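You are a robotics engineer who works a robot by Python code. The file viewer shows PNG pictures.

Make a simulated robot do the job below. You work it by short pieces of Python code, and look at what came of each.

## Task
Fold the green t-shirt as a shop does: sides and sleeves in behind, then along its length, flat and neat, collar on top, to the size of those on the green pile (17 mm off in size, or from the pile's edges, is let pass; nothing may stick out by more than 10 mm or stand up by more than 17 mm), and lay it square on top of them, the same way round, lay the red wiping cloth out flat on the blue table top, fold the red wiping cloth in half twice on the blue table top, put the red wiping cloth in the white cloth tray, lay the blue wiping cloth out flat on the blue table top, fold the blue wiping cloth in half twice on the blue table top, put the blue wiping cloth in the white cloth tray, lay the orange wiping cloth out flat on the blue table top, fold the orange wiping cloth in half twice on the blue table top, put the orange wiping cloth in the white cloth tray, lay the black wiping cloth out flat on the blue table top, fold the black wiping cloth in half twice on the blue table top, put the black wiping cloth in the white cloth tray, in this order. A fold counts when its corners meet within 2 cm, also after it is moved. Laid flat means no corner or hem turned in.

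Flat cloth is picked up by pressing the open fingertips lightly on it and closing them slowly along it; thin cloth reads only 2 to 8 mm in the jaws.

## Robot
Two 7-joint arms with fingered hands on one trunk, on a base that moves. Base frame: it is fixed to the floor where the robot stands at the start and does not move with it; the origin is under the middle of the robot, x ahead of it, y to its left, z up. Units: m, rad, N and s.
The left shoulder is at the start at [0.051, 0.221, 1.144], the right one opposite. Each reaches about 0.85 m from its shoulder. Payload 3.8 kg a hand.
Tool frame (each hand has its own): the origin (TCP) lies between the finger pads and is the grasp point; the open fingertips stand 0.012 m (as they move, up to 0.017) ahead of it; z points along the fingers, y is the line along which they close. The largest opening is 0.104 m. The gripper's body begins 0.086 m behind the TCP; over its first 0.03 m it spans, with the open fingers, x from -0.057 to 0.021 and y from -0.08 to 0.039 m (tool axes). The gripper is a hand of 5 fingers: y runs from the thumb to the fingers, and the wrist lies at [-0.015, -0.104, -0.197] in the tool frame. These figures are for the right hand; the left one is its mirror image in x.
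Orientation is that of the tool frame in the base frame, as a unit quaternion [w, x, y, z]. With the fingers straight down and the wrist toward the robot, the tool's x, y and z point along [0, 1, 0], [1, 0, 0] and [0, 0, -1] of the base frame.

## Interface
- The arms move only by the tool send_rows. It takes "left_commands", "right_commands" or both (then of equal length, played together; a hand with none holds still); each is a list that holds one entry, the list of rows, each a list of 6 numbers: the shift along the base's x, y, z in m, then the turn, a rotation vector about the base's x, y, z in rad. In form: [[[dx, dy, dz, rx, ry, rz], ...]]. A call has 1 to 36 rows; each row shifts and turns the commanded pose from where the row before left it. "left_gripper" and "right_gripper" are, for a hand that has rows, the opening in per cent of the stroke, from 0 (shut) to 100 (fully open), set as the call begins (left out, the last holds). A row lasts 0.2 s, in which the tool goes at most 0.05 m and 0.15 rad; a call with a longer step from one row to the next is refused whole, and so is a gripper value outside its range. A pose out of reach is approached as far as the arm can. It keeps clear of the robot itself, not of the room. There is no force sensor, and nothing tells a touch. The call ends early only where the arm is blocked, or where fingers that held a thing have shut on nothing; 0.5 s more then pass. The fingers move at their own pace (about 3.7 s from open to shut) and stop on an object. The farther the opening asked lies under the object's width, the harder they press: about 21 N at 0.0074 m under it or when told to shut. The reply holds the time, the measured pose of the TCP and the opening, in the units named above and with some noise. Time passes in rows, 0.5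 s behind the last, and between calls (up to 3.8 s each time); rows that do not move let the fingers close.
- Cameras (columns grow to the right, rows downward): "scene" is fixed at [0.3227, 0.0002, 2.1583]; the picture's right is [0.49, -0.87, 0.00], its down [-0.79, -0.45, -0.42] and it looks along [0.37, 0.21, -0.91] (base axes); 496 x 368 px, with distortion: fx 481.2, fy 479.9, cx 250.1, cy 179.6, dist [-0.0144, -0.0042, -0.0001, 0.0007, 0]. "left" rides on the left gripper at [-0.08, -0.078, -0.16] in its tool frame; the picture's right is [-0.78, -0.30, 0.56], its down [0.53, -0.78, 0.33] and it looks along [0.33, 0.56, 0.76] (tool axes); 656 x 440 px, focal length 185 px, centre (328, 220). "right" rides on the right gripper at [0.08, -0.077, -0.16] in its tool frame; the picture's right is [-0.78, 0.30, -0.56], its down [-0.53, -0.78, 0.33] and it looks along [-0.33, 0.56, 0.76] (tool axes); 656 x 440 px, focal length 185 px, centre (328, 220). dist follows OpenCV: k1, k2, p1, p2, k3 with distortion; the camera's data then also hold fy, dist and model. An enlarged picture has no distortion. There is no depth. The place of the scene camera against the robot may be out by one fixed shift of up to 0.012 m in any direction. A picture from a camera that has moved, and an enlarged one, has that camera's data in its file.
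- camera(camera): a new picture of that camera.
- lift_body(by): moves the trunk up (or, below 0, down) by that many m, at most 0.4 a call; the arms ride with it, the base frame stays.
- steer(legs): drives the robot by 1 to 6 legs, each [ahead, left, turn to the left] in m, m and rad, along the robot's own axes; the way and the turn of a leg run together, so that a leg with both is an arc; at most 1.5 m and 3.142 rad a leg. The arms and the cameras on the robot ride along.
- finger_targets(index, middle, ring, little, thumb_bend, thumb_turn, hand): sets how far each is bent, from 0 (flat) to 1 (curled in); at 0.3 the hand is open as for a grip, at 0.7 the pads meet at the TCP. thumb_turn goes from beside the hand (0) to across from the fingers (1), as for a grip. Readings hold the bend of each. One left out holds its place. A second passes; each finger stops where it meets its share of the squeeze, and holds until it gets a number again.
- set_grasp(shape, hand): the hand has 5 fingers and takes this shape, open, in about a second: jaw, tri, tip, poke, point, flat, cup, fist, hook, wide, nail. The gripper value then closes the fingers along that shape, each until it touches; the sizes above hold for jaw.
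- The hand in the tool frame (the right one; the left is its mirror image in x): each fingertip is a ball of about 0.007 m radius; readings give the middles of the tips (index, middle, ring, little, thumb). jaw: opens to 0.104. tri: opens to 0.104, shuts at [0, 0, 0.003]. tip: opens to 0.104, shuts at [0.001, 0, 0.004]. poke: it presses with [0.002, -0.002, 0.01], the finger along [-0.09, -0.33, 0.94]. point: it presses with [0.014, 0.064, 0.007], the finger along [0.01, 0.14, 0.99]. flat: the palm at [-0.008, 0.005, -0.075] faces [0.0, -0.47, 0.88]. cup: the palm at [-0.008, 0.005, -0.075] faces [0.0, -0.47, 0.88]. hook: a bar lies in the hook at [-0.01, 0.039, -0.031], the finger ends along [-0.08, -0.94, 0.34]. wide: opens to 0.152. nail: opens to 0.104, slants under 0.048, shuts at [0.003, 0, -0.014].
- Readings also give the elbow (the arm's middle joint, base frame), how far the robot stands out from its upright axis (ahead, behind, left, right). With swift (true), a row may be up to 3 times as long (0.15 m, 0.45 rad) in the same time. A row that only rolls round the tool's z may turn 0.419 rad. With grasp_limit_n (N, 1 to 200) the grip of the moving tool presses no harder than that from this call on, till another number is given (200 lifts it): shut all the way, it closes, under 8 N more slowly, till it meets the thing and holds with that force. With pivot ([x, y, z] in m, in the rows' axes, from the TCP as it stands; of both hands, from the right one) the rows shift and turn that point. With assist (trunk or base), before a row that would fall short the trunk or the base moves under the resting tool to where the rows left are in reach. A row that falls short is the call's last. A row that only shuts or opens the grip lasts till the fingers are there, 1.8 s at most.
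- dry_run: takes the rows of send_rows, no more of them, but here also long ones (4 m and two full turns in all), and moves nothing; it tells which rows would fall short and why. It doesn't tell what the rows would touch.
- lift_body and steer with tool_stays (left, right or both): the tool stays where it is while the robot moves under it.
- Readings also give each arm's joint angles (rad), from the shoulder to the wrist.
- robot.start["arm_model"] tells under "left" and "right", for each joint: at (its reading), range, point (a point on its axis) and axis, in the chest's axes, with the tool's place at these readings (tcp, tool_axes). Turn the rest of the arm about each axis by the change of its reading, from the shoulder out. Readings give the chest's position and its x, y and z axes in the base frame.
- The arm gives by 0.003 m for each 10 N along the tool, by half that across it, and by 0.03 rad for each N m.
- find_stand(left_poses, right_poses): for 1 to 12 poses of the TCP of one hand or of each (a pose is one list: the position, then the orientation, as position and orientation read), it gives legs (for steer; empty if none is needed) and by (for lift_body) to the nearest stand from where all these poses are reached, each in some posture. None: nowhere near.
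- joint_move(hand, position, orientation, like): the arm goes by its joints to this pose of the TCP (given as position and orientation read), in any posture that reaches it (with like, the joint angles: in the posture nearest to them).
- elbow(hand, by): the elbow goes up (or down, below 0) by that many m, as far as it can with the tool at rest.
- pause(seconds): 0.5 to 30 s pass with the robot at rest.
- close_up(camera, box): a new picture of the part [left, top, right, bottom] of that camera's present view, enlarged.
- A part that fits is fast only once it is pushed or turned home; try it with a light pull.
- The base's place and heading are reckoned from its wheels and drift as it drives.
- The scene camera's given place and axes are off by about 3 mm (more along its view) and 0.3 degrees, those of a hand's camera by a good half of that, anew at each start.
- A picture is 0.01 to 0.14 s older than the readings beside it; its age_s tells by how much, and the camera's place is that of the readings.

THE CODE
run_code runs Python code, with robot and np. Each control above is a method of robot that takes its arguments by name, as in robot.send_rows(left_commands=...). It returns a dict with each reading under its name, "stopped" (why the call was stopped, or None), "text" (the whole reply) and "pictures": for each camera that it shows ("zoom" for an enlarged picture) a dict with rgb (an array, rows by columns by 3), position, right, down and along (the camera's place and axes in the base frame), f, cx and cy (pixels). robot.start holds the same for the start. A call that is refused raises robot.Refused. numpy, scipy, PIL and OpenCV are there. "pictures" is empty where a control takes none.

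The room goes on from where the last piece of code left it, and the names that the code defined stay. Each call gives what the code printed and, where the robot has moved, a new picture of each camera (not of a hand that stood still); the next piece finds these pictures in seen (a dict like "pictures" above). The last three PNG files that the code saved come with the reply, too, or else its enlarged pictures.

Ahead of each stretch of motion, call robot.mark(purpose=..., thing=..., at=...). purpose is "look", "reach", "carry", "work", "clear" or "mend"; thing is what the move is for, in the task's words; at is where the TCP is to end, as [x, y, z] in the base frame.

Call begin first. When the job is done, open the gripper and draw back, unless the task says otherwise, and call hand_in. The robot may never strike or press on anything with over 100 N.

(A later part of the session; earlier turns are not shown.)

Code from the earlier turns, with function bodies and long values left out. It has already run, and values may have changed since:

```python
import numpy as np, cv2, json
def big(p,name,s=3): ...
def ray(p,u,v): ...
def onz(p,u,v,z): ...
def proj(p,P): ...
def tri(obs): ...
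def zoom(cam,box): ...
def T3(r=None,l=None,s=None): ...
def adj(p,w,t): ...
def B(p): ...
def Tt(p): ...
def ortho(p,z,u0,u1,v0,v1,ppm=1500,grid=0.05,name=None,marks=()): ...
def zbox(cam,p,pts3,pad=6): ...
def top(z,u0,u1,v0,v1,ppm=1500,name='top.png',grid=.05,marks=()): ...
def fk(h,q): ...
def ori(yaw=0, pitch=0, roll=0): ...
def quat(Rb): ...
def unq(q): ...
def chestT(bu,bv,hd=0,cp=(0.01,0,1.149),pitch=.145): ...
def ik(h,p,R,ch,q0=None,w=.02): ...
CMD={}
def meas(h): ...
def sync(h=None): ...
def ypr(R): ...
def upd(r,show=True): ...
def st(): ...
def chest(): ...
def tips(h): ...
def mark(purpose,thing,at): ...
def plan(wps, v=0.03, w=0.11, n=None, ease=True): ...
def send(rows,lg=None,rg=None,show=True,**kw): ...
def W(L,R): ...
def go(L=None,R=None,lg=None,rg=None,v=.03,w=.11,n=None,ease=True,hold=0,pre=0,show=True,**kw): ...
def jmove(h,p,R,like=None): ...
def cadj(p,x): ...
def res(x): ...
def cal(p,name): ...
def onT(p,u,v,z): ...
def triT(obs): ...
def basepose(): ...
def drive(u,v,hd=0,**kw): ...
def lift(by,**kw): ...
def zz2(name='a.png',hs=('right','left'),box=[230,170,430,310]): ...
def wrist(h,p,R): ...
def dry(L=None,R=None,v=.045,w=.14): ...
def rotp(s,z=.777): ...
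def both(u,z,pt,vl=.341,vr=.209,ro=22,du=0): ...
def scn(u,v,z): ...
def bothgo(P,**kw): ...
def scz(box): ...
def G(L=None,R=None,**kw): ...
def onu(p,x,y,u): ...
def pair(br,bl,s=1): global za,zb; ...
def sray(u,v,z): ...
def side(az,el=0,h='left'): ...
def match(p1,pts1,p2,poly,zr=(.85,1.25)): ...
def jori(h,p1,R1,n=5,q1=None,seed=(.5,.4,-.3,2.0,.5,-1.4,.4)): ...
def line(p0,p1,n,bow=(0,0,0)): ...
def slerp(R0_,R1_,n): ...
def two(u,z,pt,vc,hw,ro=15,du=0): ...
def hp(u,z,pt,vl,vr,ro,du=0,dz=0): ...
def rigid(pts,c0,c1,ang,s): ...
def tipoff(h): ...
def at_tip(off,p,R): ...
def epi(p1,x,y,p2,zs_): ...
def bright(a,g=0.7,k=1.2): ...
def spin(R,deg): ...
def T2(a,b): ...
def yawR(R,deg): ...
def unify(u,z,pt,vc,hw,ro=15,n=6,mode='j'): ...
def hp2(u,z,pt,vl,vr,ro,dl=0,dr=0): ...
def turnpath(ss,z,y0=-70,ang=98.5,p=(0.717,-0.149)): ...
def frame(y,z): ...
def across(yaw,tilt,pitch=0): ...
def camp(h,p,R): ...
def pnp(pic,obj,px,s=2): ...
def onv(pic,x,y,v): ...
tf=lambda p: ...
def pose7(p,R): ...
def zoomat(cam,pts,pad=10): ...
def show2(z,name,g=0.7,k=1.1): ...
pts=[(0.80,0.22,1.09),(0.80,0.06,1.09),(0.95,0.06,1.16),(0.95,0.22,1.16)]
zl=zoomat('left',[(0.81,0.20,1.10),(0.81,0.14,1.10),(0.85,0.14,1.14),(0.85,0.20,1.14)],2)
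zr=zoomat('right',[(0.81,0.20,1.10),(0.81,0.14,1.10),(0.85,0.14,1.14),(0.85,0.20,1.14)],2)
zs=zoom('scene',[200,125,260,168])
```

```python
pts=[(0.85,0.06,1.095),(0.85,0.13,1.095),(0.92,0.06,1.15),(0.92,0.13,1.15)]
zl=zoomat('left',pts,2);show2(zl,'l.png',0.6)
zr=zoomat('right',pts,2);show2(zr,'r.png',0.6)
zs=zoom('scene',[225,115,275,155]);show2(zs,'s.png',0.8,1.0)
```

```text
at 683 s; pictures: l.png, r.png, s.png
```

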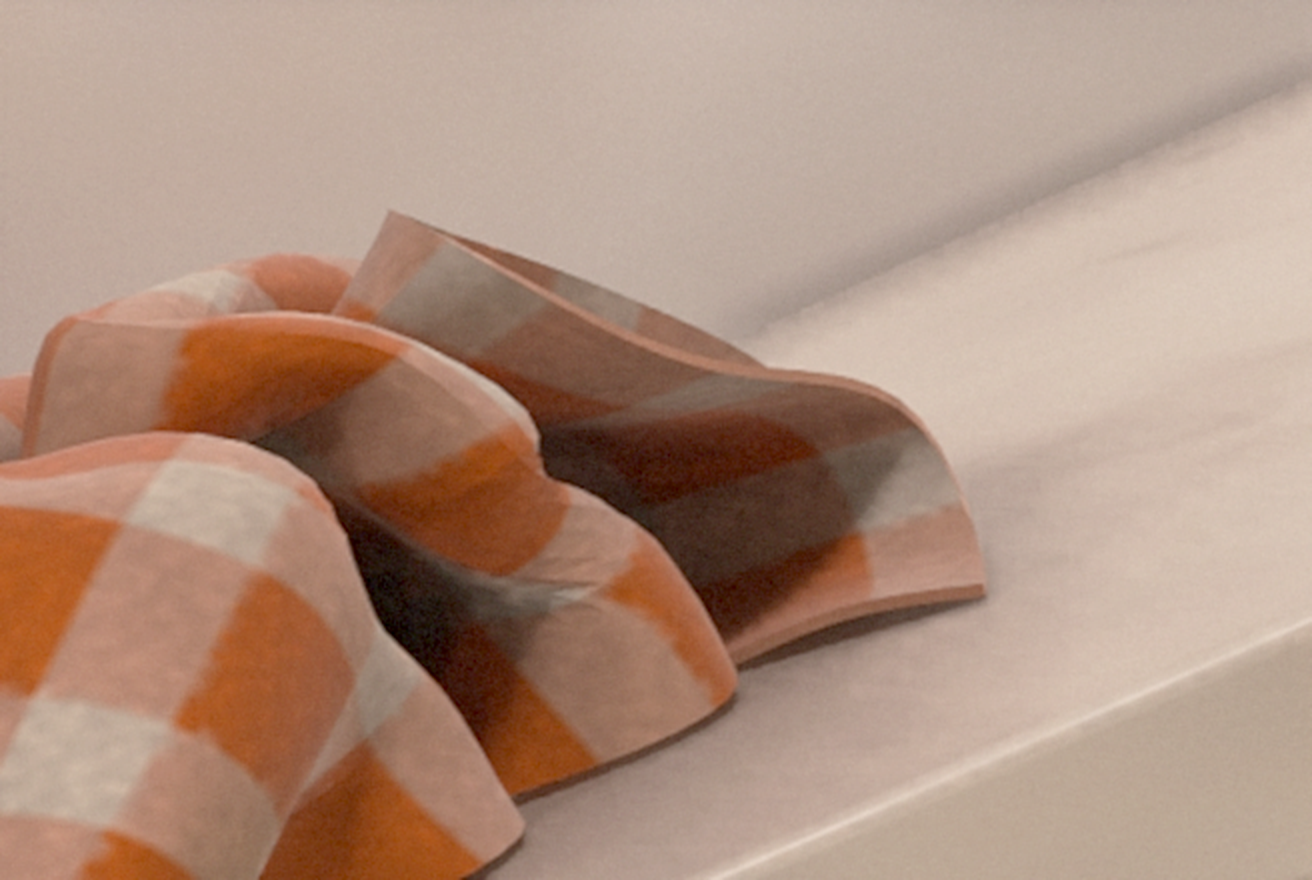

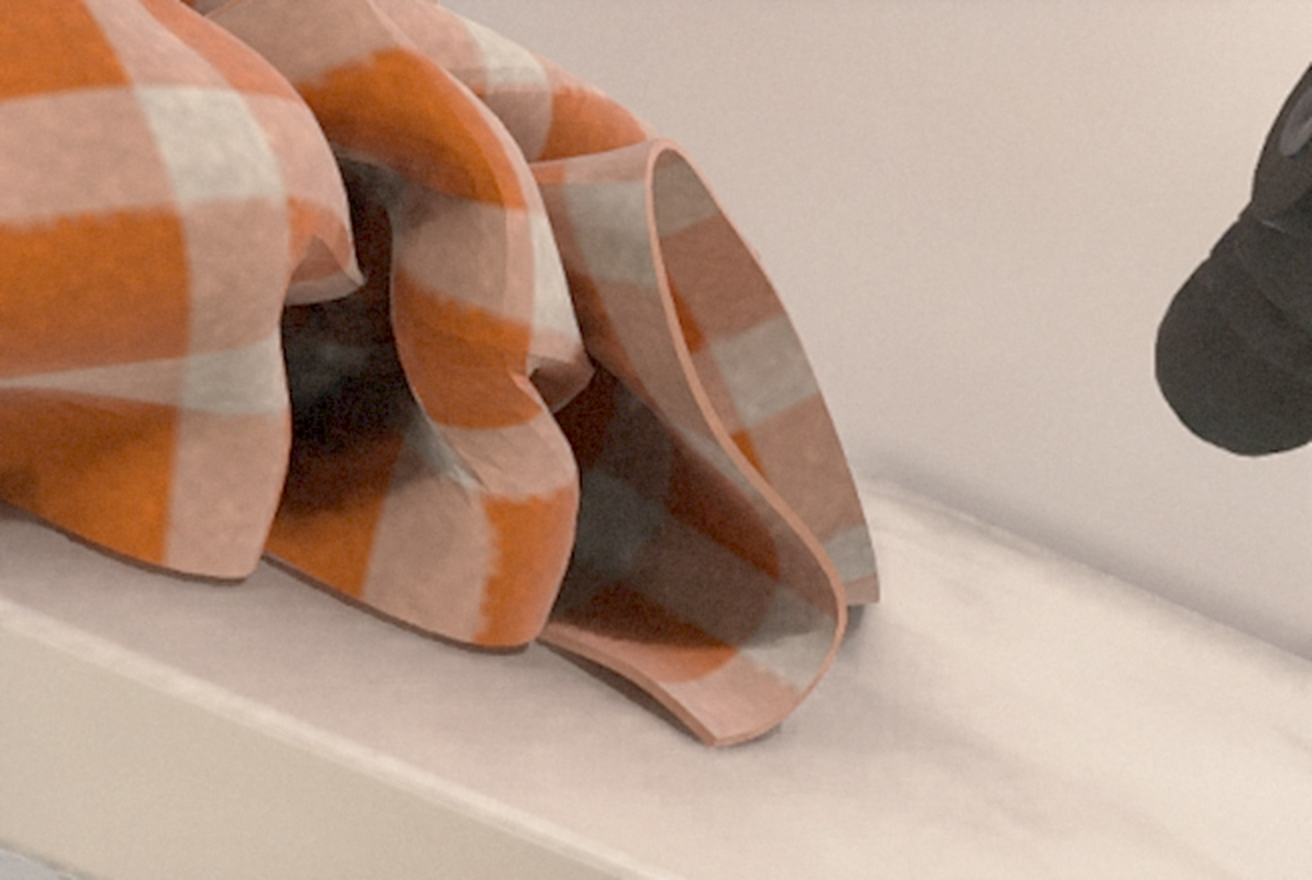

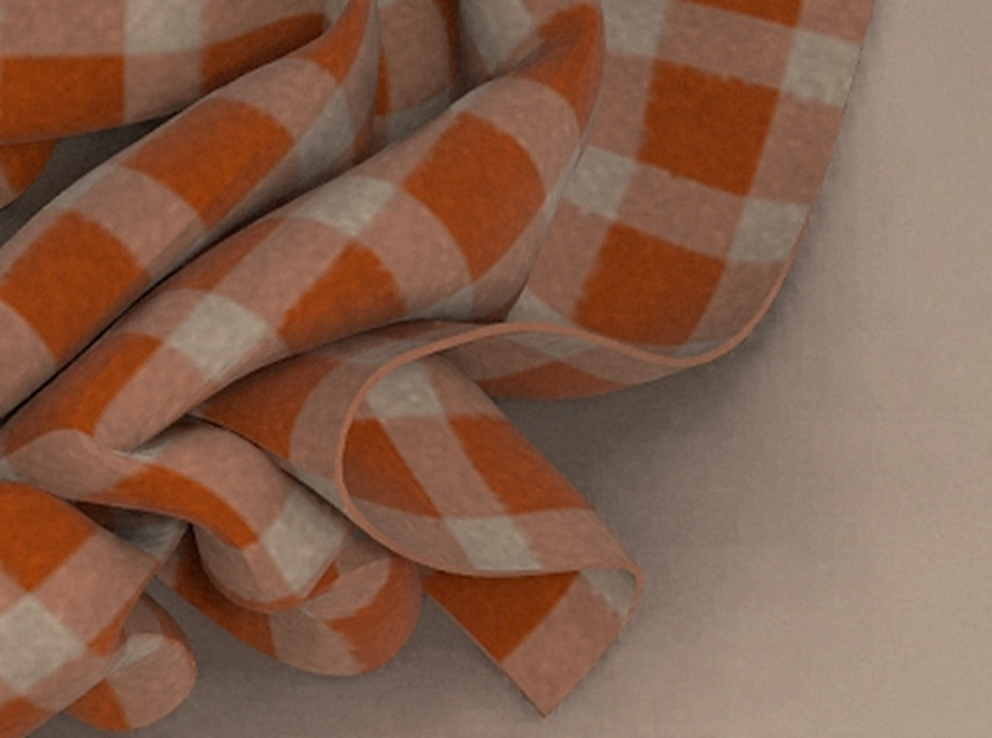

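```python
for n,b,a in (('B',(985,592),(715,742)),('w1',(915,480),(800,640)),('hem w1 lo',(965,505),(810,688)),('hem w1 hi',(925,425),(843,600)),('hem w2 lo',(765,378),(770,488)),('hem w2 hi',(680,358),(722,430)),('hem w3 lo',(548,295),(668,300)),('hem w3 hi',(445,237),(650,180)),('w3',(450,300),(610,225)),('in o/g',(862,535),(740,648)),('hem B+12',(873,595),(665,690)),('lobe',(735,690),(530,650))):
    print(n,T2(a,b))
# second wall from scene + right
for n,s_,a in (('B',(545,716),(715,742)),('w2',(510,572),(745,460)),('wall2 w',(545,335),(795,335)),('wall2 foot',(600,395),(850,600))):
    X,e=triT([(zr,a[0]/2,a[1]/2),(zs,s_[0]/2,s_[1]/2)]);print(n,np.round(X,3),np.round(np.abs(e).max()))
```

```text
B ([0.852, 0.08, 1.098], np.float64(2.6))
w1 ([0.867, 0.076, 1.107], np.float64(0.2))
hem w1 lo ([0.867, 0.073, 1.103], np.float64(0.5))
hem w1 hi ([0.865, 0.074, 1.112], np.float64(2.9))
hem w2 lo ([0.863, 0.086, 1.122], np.float64(3.2))
hem w2 hi ([0.86, 0.093, 1.126], np.float64(6.8))
hem w3 lo ([0.853, 0.103, 1.137], np.float64(8.1))
hem w3 hi ([0.851, 0.109, 1.147], np.float64(4.9))
w3 ([0.852, 0.111, 1.141], np.float64(5.5))
in o/g ([0.871, 0.081, 1.103], np.float64(1.6))
hem B+12 ([0.859, 0.087, 1.1], np.float64(5.1))
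lobe ([0.861, 0.101, 1.097], np.float64(2.4))
B [0.853 0.084 1.098] 18.0
w2 [0.86  0.092 1.124] 13.0
wall2 w [0.89  0.095 1.134] 18.0
wall2 foot [0.895 0.083 1.11 ] 39.0
at 683 s; pictures: none, as the robot has not moved
```

```python
def axes(az,el,s,h='right'):
    a,e,s=np.radians([az,el,s])
    z=np.array([np.cos(a)*np.cos(e),np.sin(a)*np.cos(e),-np.sin(e)]); y=np.array([np.cos(a)*np.sin(e),np.sin(a)*np.sin(e),np.cos(e)]); x=np.cross(y,z)
    y2=y*np.cos(s)-x*np.sin(s); return np.array([np.cross(y2,z),y2,z]).T
RO=axes(24,29,22); print(np.round(RO,2))
th_off=np.array([-0.001,-0.019,0.003])   # thumb at 22 %
tgt=np.array([0.871,0.086,1.1085]); dirn=np.array([np.cos(np.radians(22)),np.sin(np.radians(22)),-0.08])
ppre,_=at_tip(th_off,tgt-0.04*dirn,RO)
print(np.round(ppre,3),np.round(wrist('right',ppre,RO),3),np.round(camp('right',ppre,RO),3))
mark('reach','orange wiping cloth',at_tip(th_off,tgt,RO)[0])
G(R=[(ppre+[-0.04,-0.01,0.012],RO),(ppre,RO)],rg=22,v=0.02,show=False)
print(np.round(tips('right'),3),np.round(tipoff('right'),4))
pts=[(0.82,0.04,1.095),(0.82,0.13,1.095),(0.92,0.04,1.16),(0.92,0.13,1.16)]
zl=zoomat('left',pts,2);show2(zl,'l.png',0.6)
zr=zoomat('right',pts,2);show2(zr,'r.png',0.6)
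zs=zoom('scene',[220,115,280,165]);show2(zs,'s.png',0.8,1.0)
```

```text
[[-0.21  0.56  0.8 ]
 [ 0.92 -0.16  0.36]
 [ 0.33  0.81 -0.48]]
[0.842 0.068 1.129] [0.629 0.001 1.135] [0.653 0.097 1.169]
dry ok
[[0.853 0.072 1.146]
 [0.858 0.056 1.14 ]
 [0.858 0.039 1.137]
 [0.853 0.021 1.141]
 [0.832 0.072 1.113]] [[ 0.006  0.018  0.003]
 [-0.011  0.019  0.004]
 [-0.028  0.019 -0.   ]
 [-0.042  0.023 -0.012]
 [-0.001 -0.02   0.002]]
at 685 s; pictures: scene, right, l.png, r.png, s.png
```

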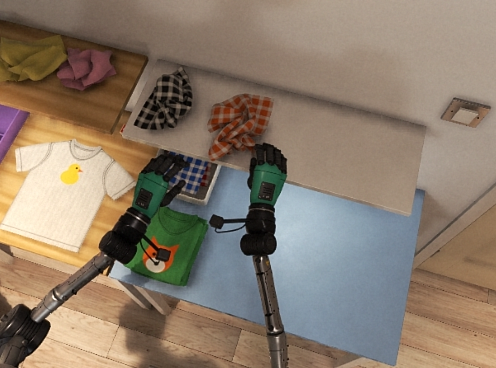

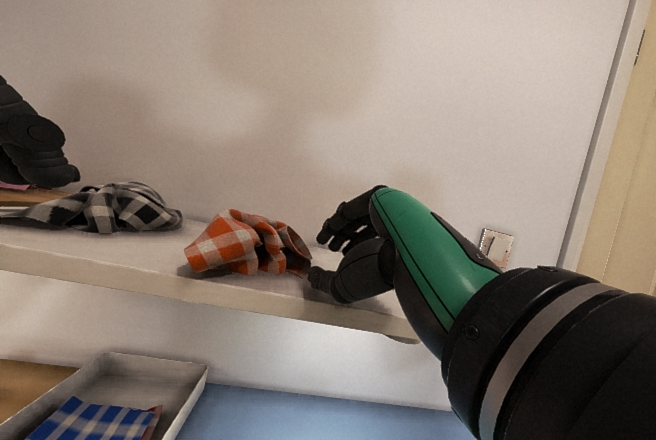

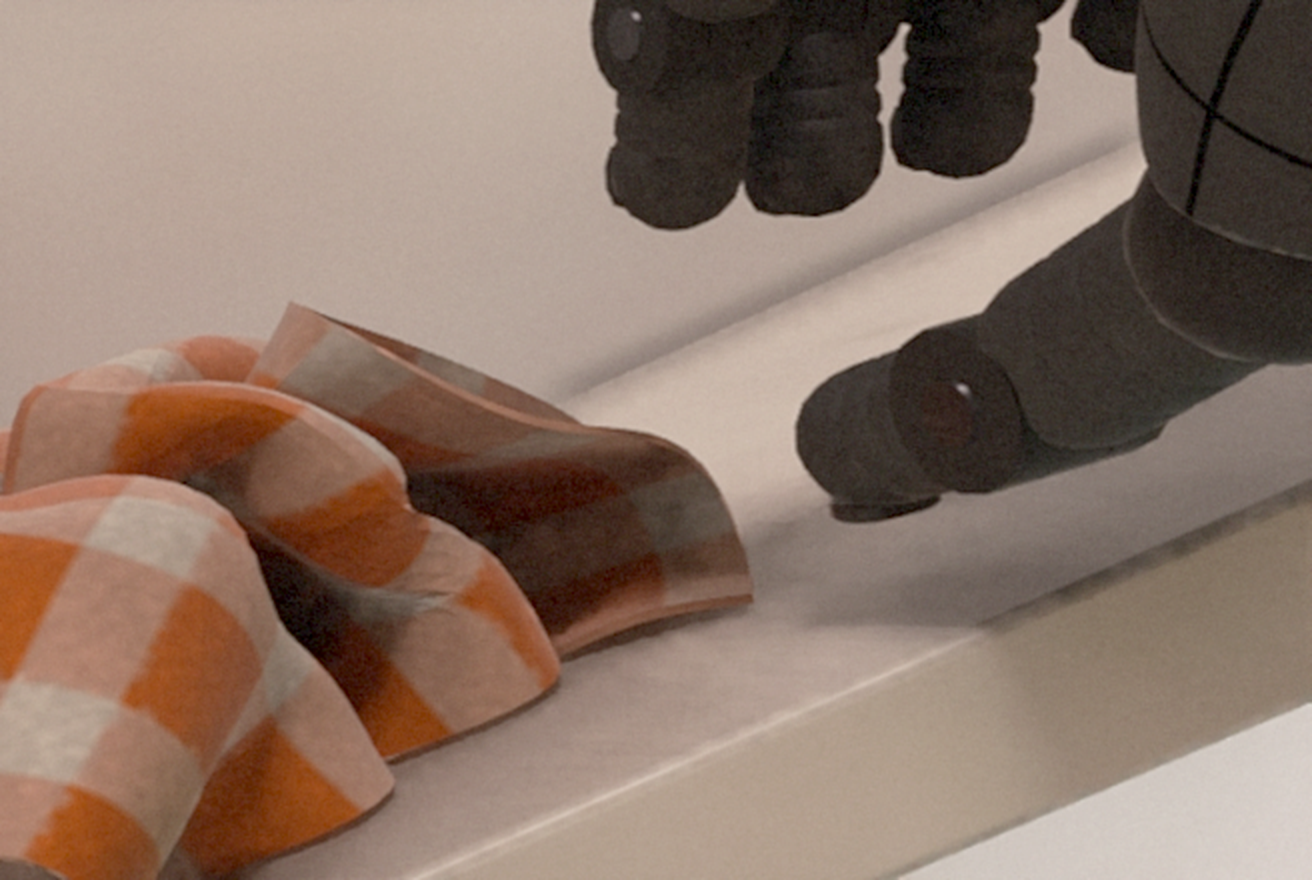

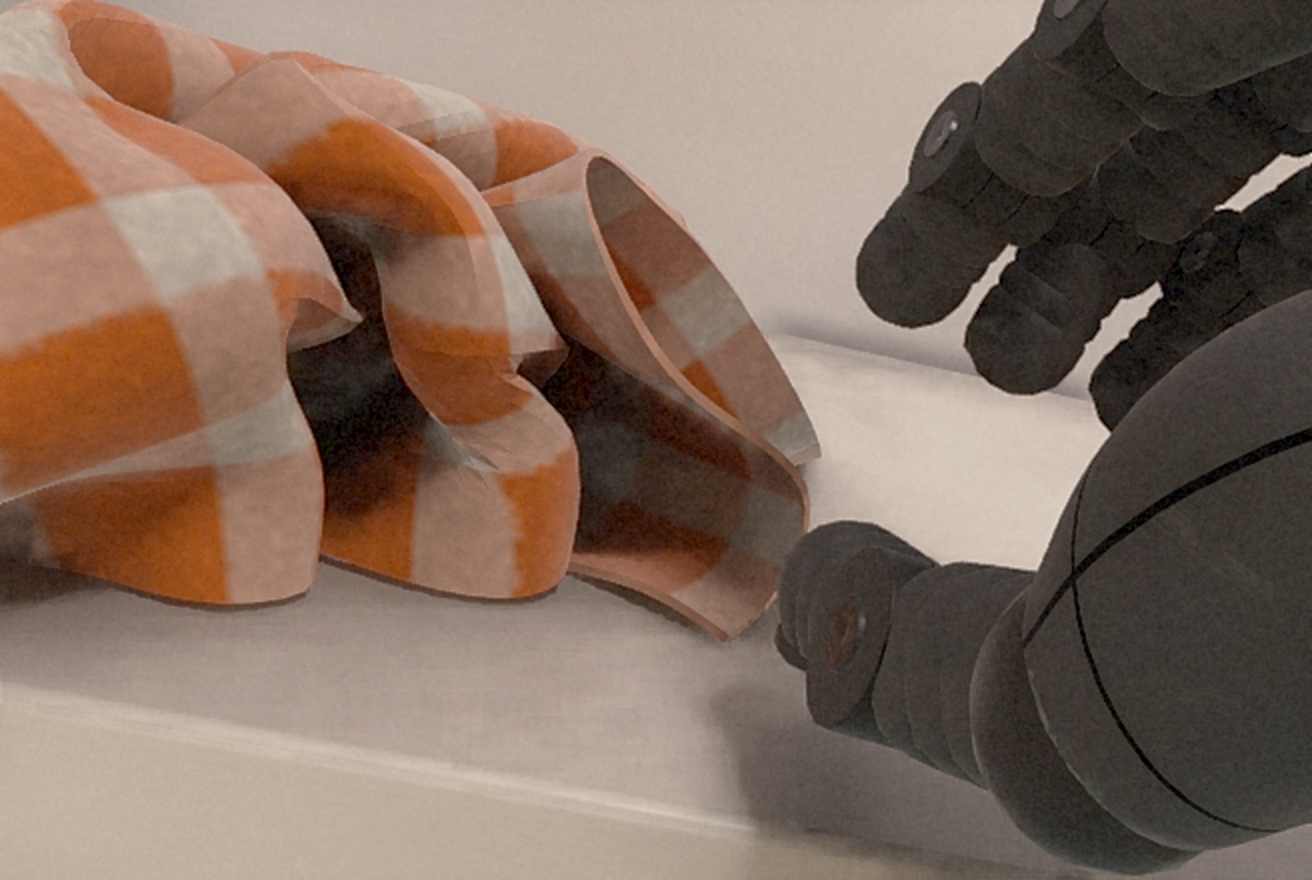

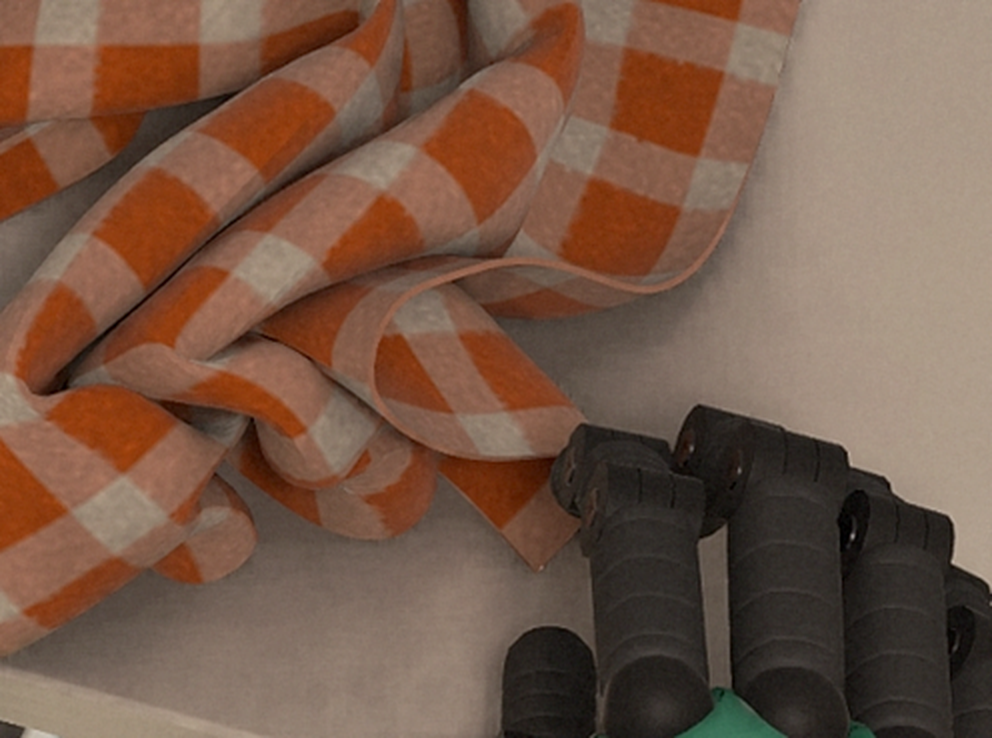

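```python
tgt=np.array([0.873,0.088,1.1095])
pin,_=at_tip(th_off,tgt,RO)
G(R=[(pin,RO)],v=0.01,show=False)
print(np.round(tips('right'),3))
zl=zoomat('left',pts,2);show2(zl,'l.png',0.6)
zr=zoomat('right',pts,2);show2(zr,'r.png',0.6)
zs=zoom('scene',[220,115,280,165]);show2(zs,'s.png',0.8,1.0)
```

```text
dry ok
[[0.893 0.088 1.143]
 [0.897 0.073 1.137]
 [0.897 0.055 1.134]
 [0.893 0.037 1.139]
 [0.872 0.088 1.11 ]]
at 687 s; pictures: scene, right, l.png, r.png, s.png
```

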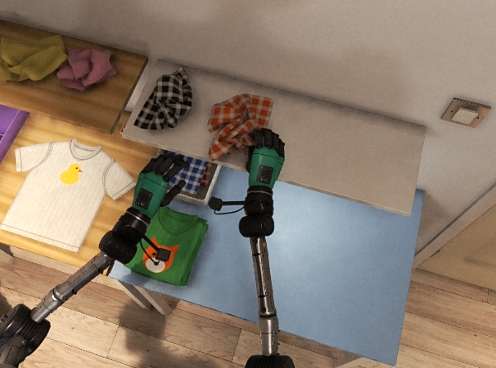

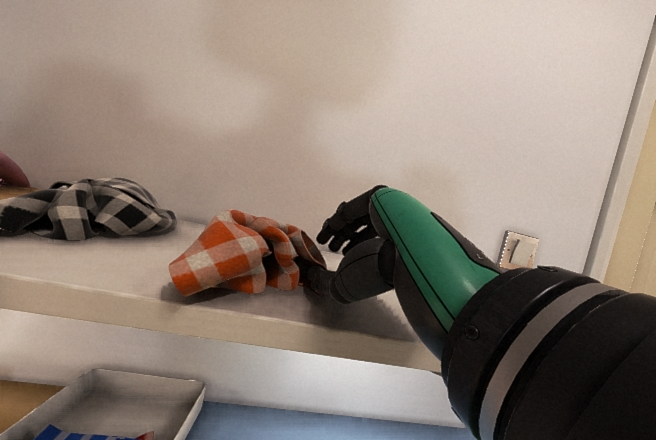

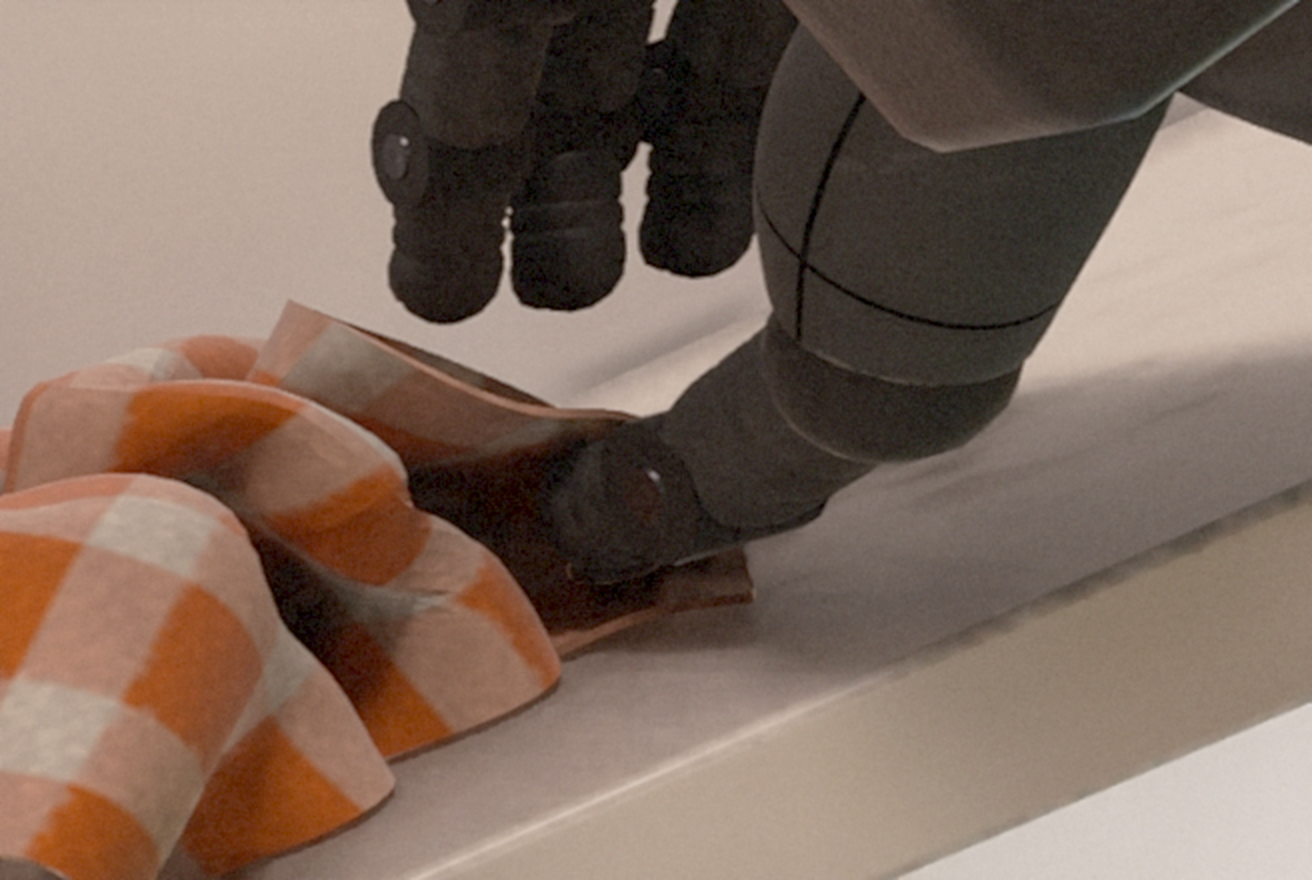

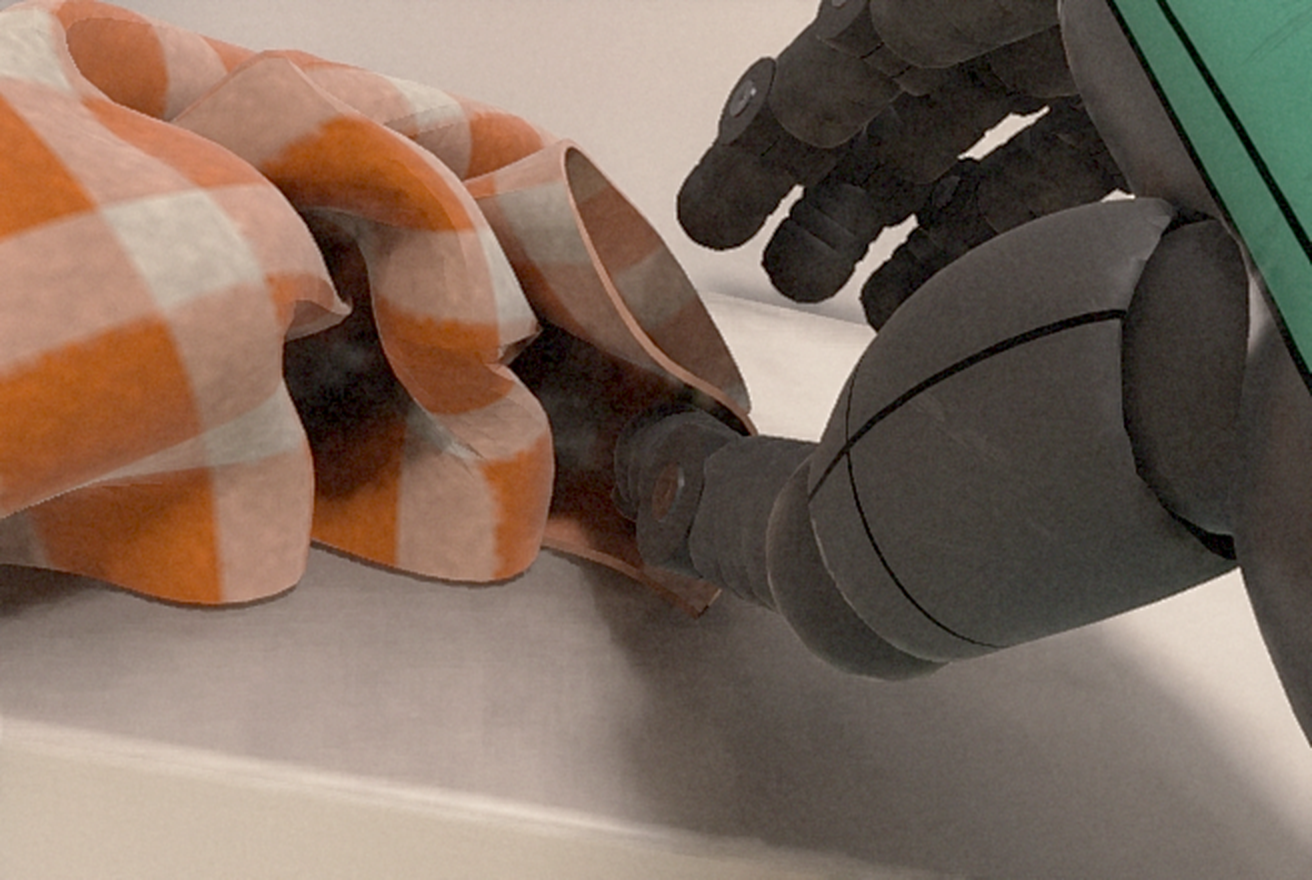

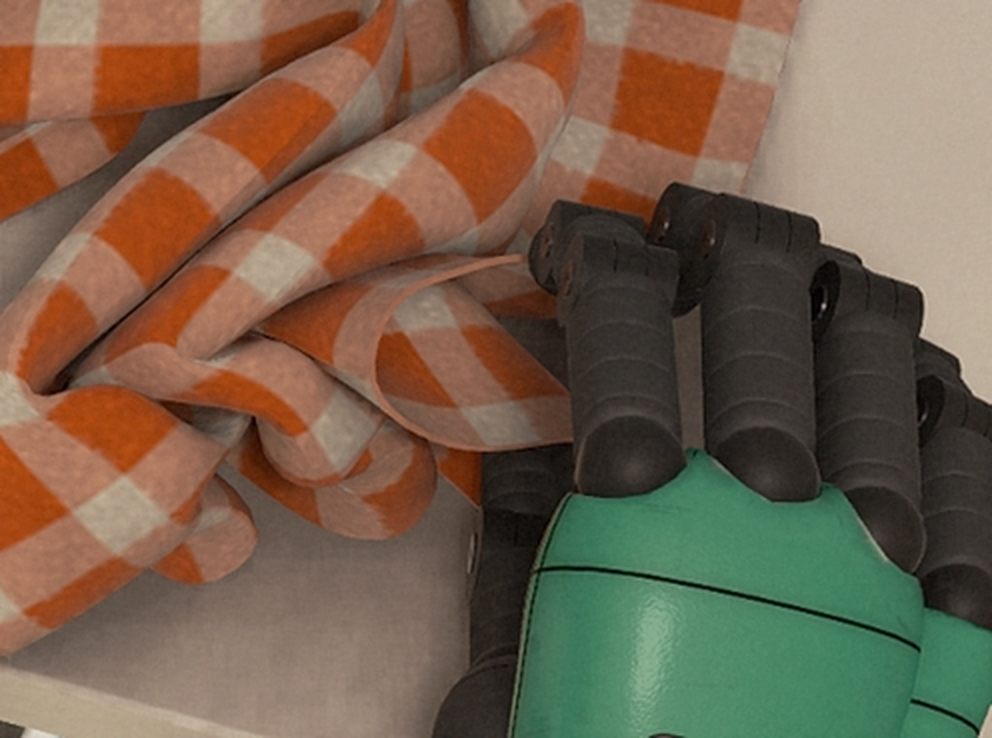

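```python
y_=RO[:,1]
go(R=[(pin-0.0055*y_+[-0.001,0,0],RO)],rg=12,n=2,ease=False,show=False)
pc=pin-0.0115*y_+[0.0045,0.003,0.0]
go(R=[(pc,RO)],rg=0,n=2,ease=False,hold=3)
print(np.round(tips('right'),3))
zl=zoomat('left',pts,2);show2(zl,'l.png',0.6)
zr=zoomat('right',pts,2);show2(zr,'r.png',0.6)
```

```text
l [0.735 0.216 1.141] [  0.2  56.2 -15.9] err [-0.   0.7  1.2] w 0.0384 elb [0.304 0.473 1.   ] q [ 0.66  0.45 -0.56  1.95 -0.16 -0.73  0.91]
r [0.88  0.089 1.119] [-15.7  54.3  34. ] err [ 0.6 -0.5  1.1] w 0.0048 elb [ 0.373 -0.098  1.035] q [ 0.92  0.1  -0.47  1.2  -0.33 -0.34  1.05]
[[0.888 0.094 1.127]
 [0.889 0.079 1.121]
 [0.888 0.063 1.114]
 [0.883 0.045 1.117]
 [0.879 0.092 1.116]]
at 690 s; pictures: scene, right, l.png, r.png
```

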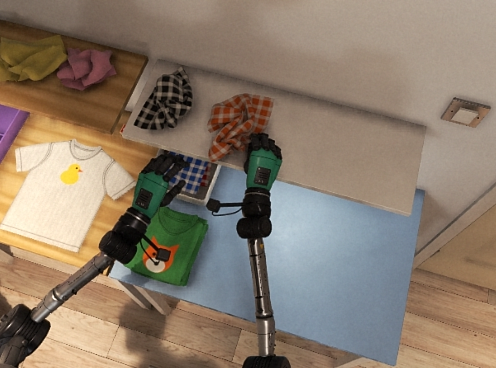

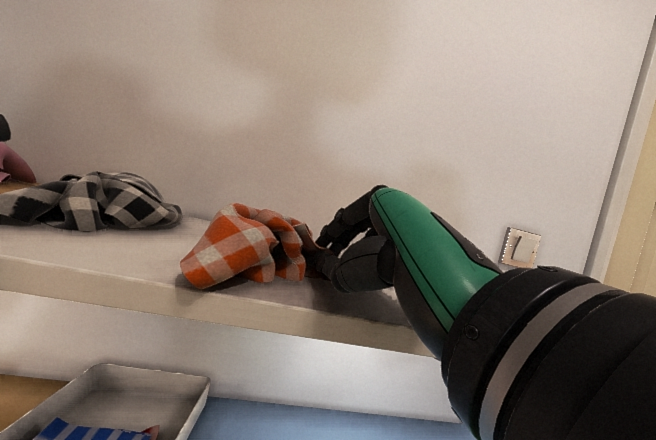

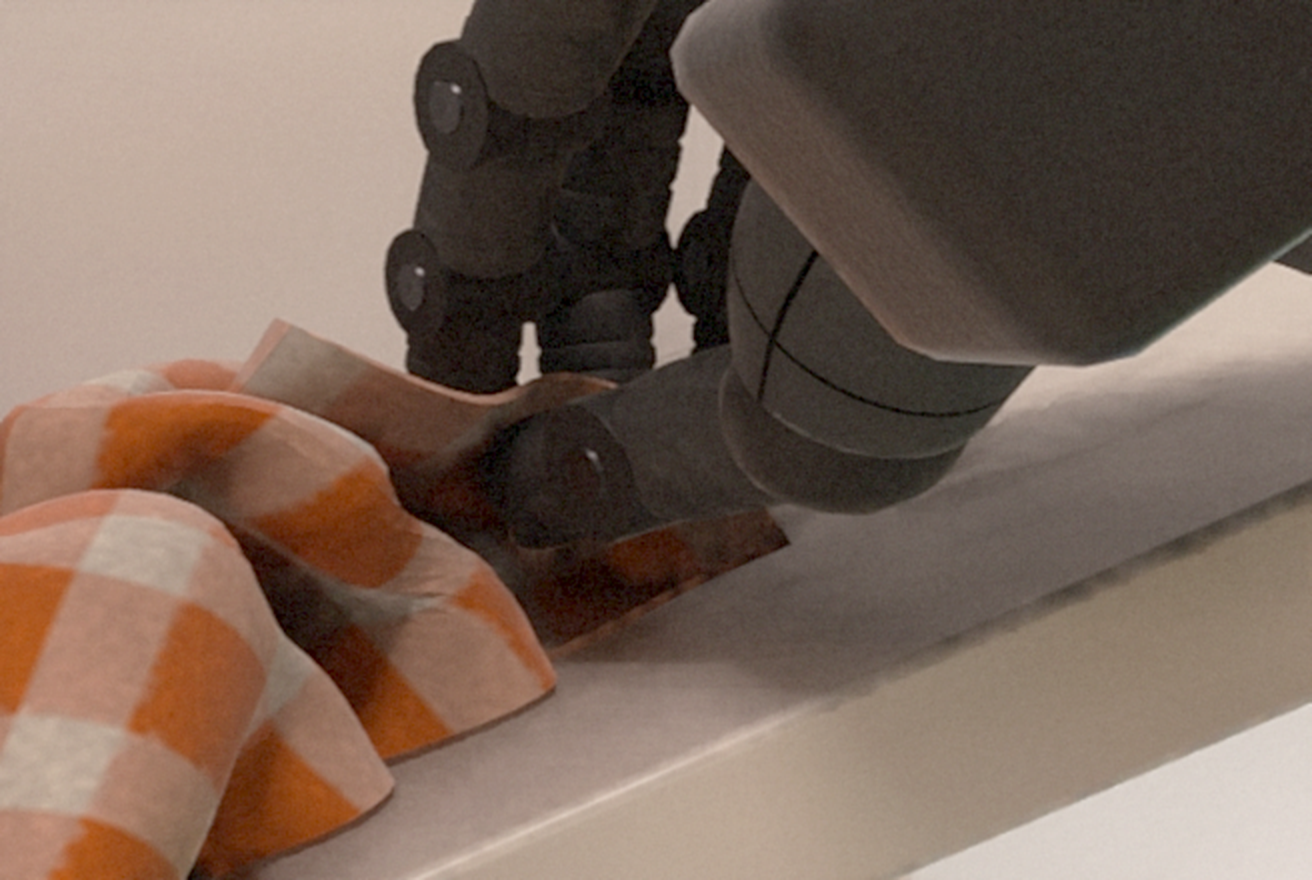

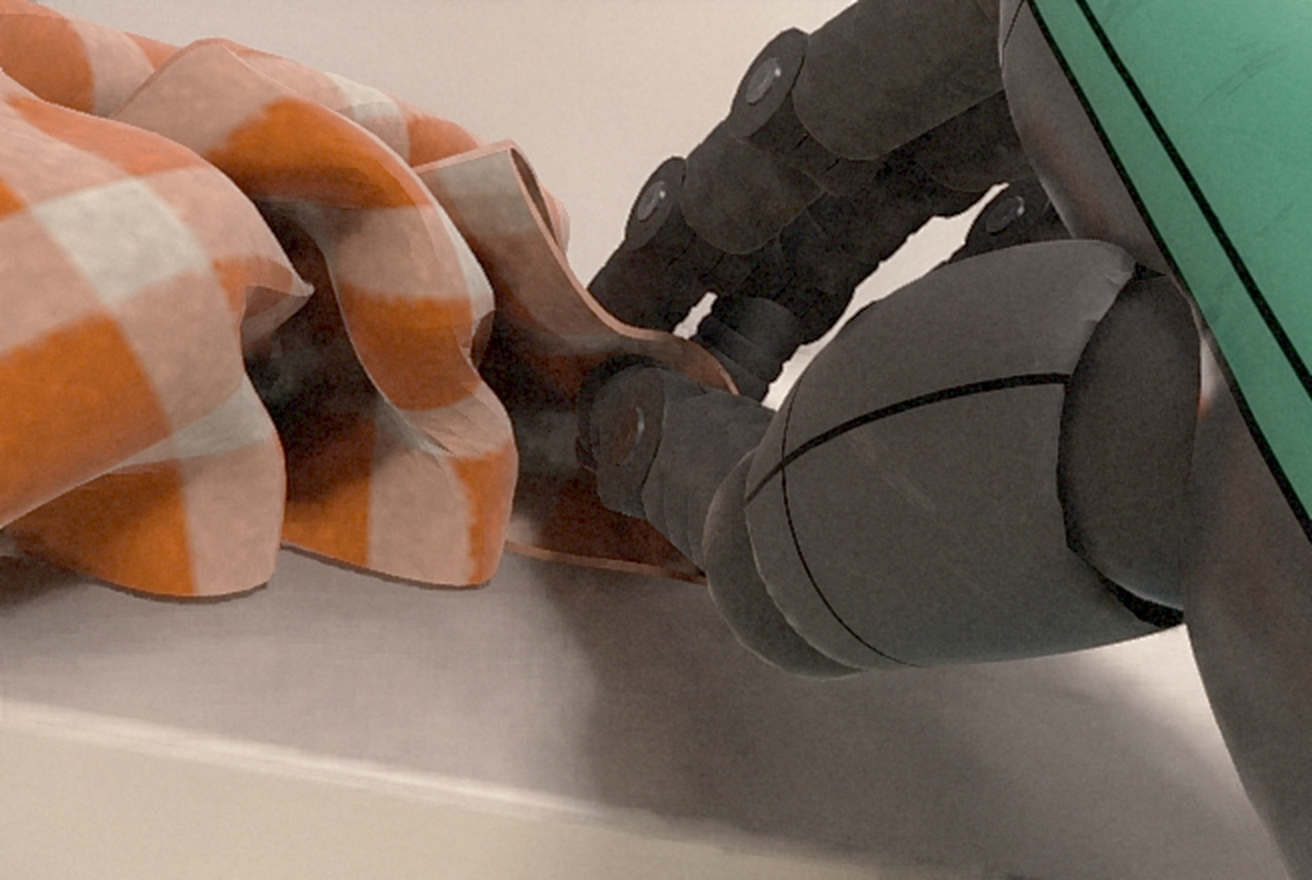

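```python
Rh=ori(0,50,0)
Rs_=slerp(RO,Rh,4)
R=[((0.878,0.08,1.17),RO),((0.86,0.06,1.25),Rs_[0]),((0.80,0.04,1.31),Rs_[1]),((0.73,0.04,1.32),Rs_[2]),((0.67,0.05,1.29),Rs_[3])]
RLs=side(-62,0,'left'); Ls_=slerp(CMD['left'][1],RLs,5)
pl0=CMD['left'][0]; pl1=np.array([0.64,0.25,1.12])
L=[(pl0+(pl1-pl0)*(i+1)/5,Ls_[i]) for i in range(5)]
mark('carry','orange wiping cloth',R[-1][0])
G(L,R,v=0.025,lg=45)
pts=[(0.62,0.0,1.30),(0.72,0.15,1.30),(0.62,0.0,0.92),(0.72,0.15,0.92)]
zl=zoomat('left',pts,10);show2(zl,'l.png',0.7)
zr=zoomat('right',pts,10);show2(zr,'r.png',0.7)
```

```text
dry ok
l [0.64  0.25  1.121] [ 28.2  -0.3 -90. ] err [-0.3 -0.1  1.3] w 0.0462 elb [0.185 0.468 0.943] q [ 0.16  0.4  -0.12  2.2   0.58 -0.6   1.51]
r [0.67  0.05  1.292] [ 0.2 50.4  0. ] err [-0.2 -0.4  1.7] w 0.0025 elb [ 0.389 -0.196  1.109] q [ 1.18  0.46 -0.67  2.11  0.06 -1.5   0.79]
at 695 s; pictures: scene, right, left, l.png, r.png
```

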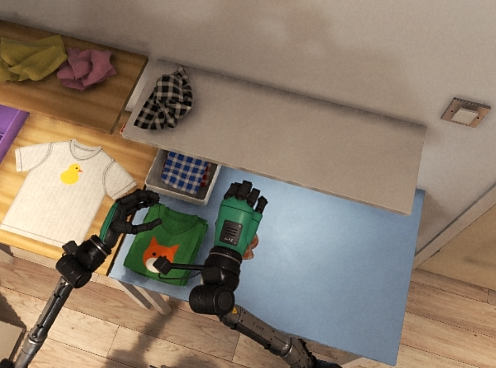

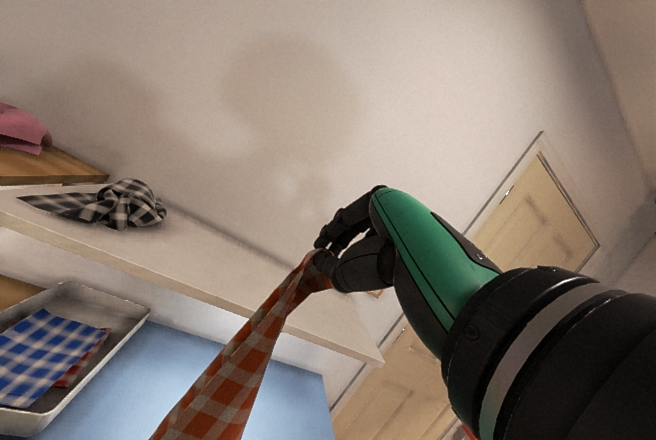

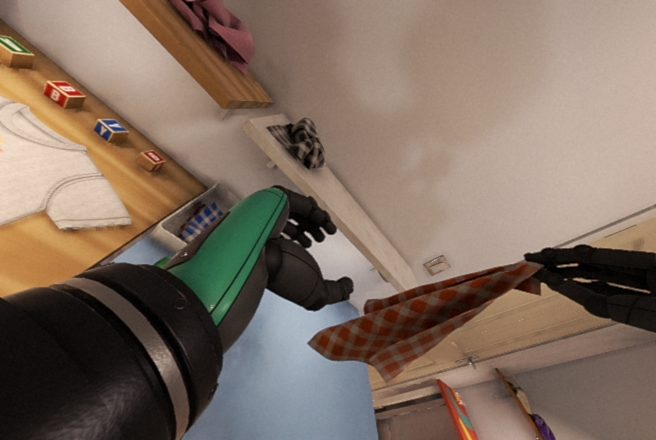

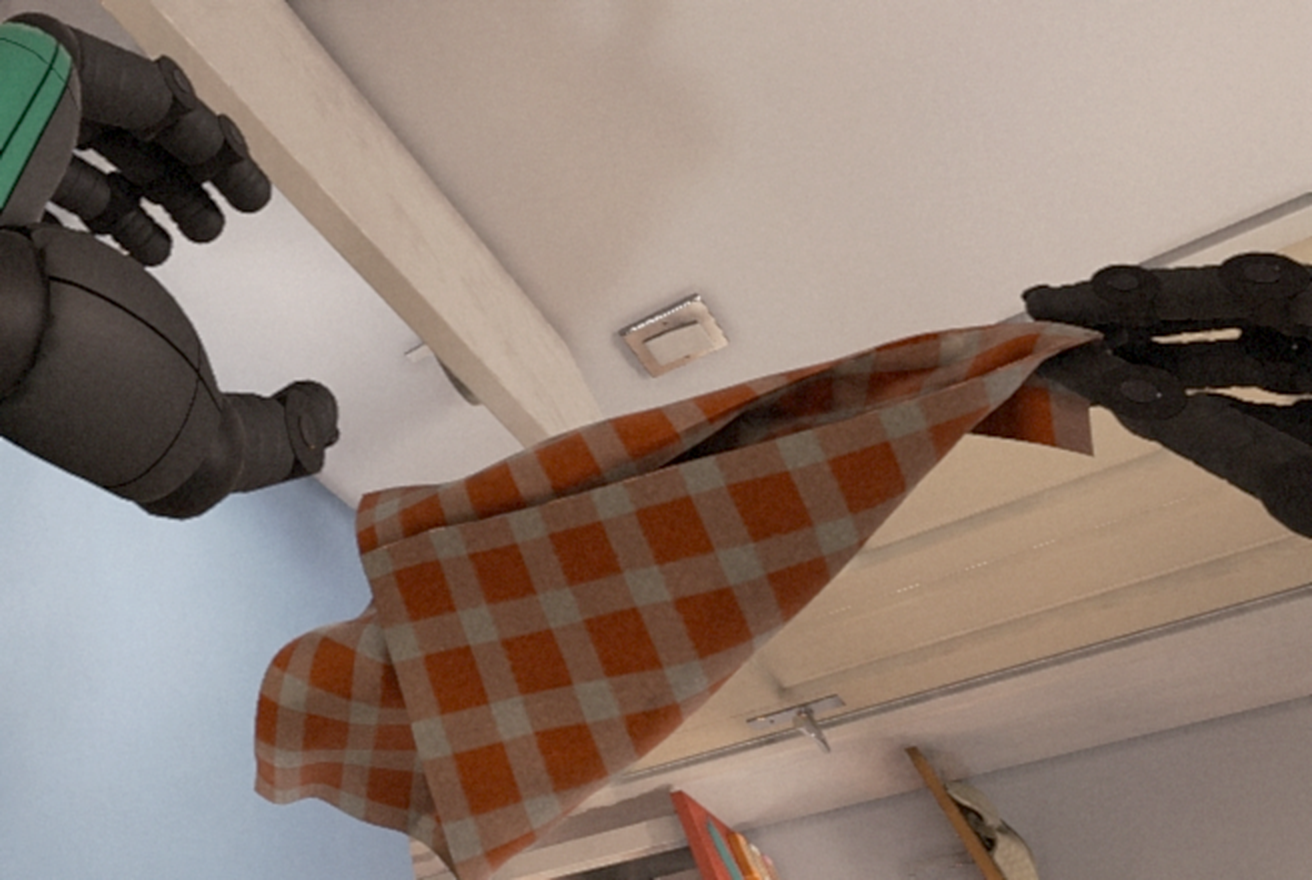

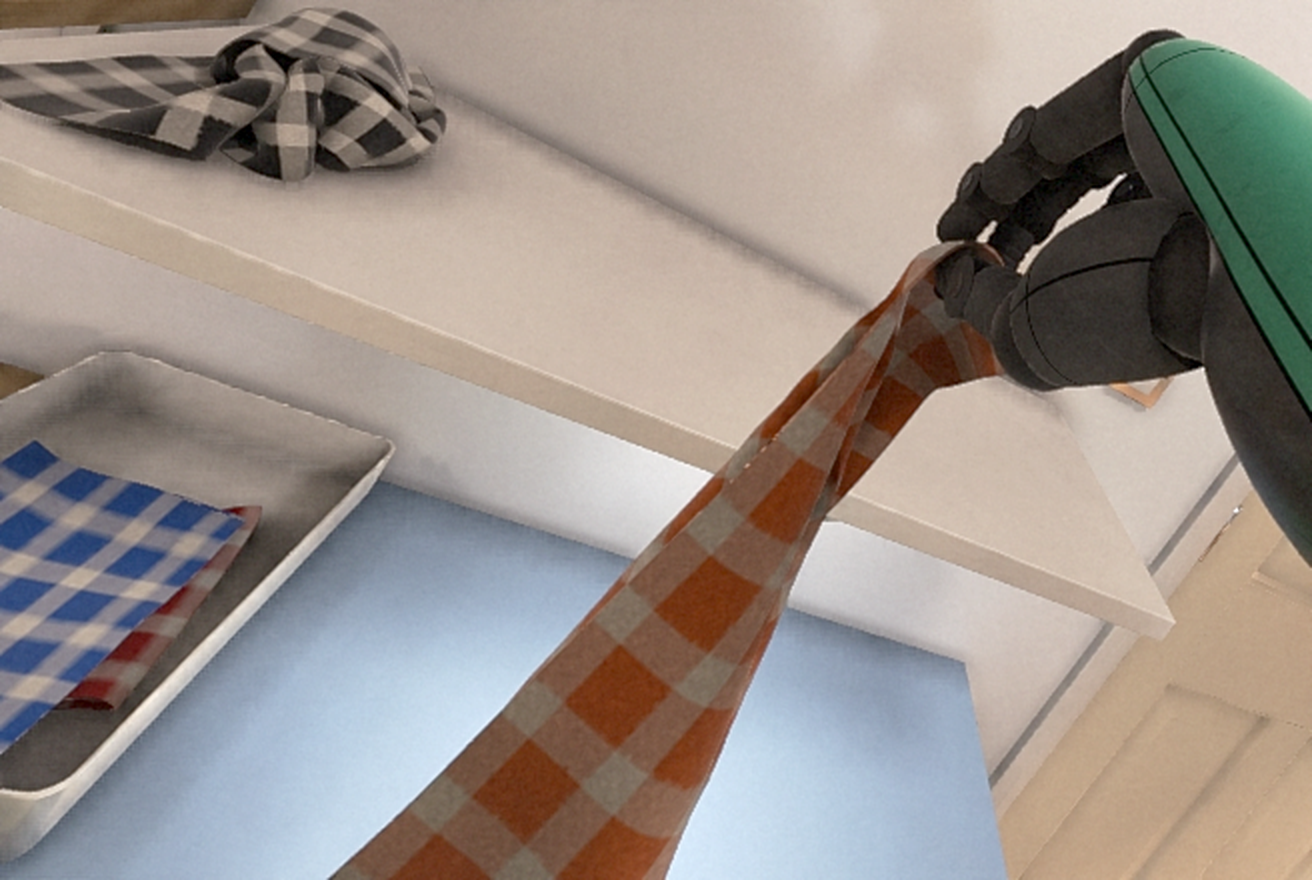

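```python
d=0.0295
obj=[(0,0,0),(0,d,0),(0,2*d,0),(0,3*d,0),(d,0,0),(d,d,0),(d,2*d,0),(d,3*d,0),(2*d,0,0),(2*d,d,0),(2*d,2*d,0)]
px=[(372,562),(447,543),(526,524),(612,503),(400,642),(478,625),(560,607),(648,586),(428,740),(508,716),(595,692)]
for t,Rm,e in pnp(zl,obj,px): print(np.round(t,3),'x(into cloth)',np.round(Rm[:,0],2),'y(up hem)',np.round(Rm[:,1],2),'n',np.round(Rm[:,2],2),round(e,1))
for a in ((805,430),(712,520),(622,608),(530,710),(438,808)):
    print(a,[ (b,T2(a,b)) for b in ((900,418),(800,452),(705,482),(612,503),(526,524)) if T2(a,b)[1]<12])
zr2=zoom('right',[100,330,300,440]);show2(zr2,'r.png',0.7)
zl2=zoom('left',[295,275,435,385]);show2(zl2,'l.png',0.7)
zs=top(1.05,0.56,0.80,-0.08,0.2,3000)
```

```text
[0.65  0.111 1.068] x(into cloth) [-0.62 -0.76 -0.19] y(up hem) [ 0.04 -0.28  0.96] n [-0.78  0.59  0.2 ] 1.3
[0.659 0.095 1.062] x(into cloth) [-1.   -0.01  0.08] y(up hem) [ 0.08 -0.36  0.93] n [0.01 0.93 0.36] 2.0
(805, 430) [((900, 418), ([0.648, 0.071, 1.238], np.float64(8.8))), ((800, 452), ([0.665, 0.059, 1.216], np.float64(10.2)))]
(712, 520) [((800, 452), ([0.645, 0.08, 1.208], np.float64(10.6))), ((705, 482), ([0.661, 0.069, 1.183], np.float64(7.7)))]
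(622, 608) [((612, 503), ([0.659, 0.077, 1.151], np.float64(3.7)))]
(530, 710) [((526, 524), ([0.656, 0.085, 1.12], np.float64(3.6)))]
(438, 808) []
at 701 s; pictures: r.png, l.png, top.png
```

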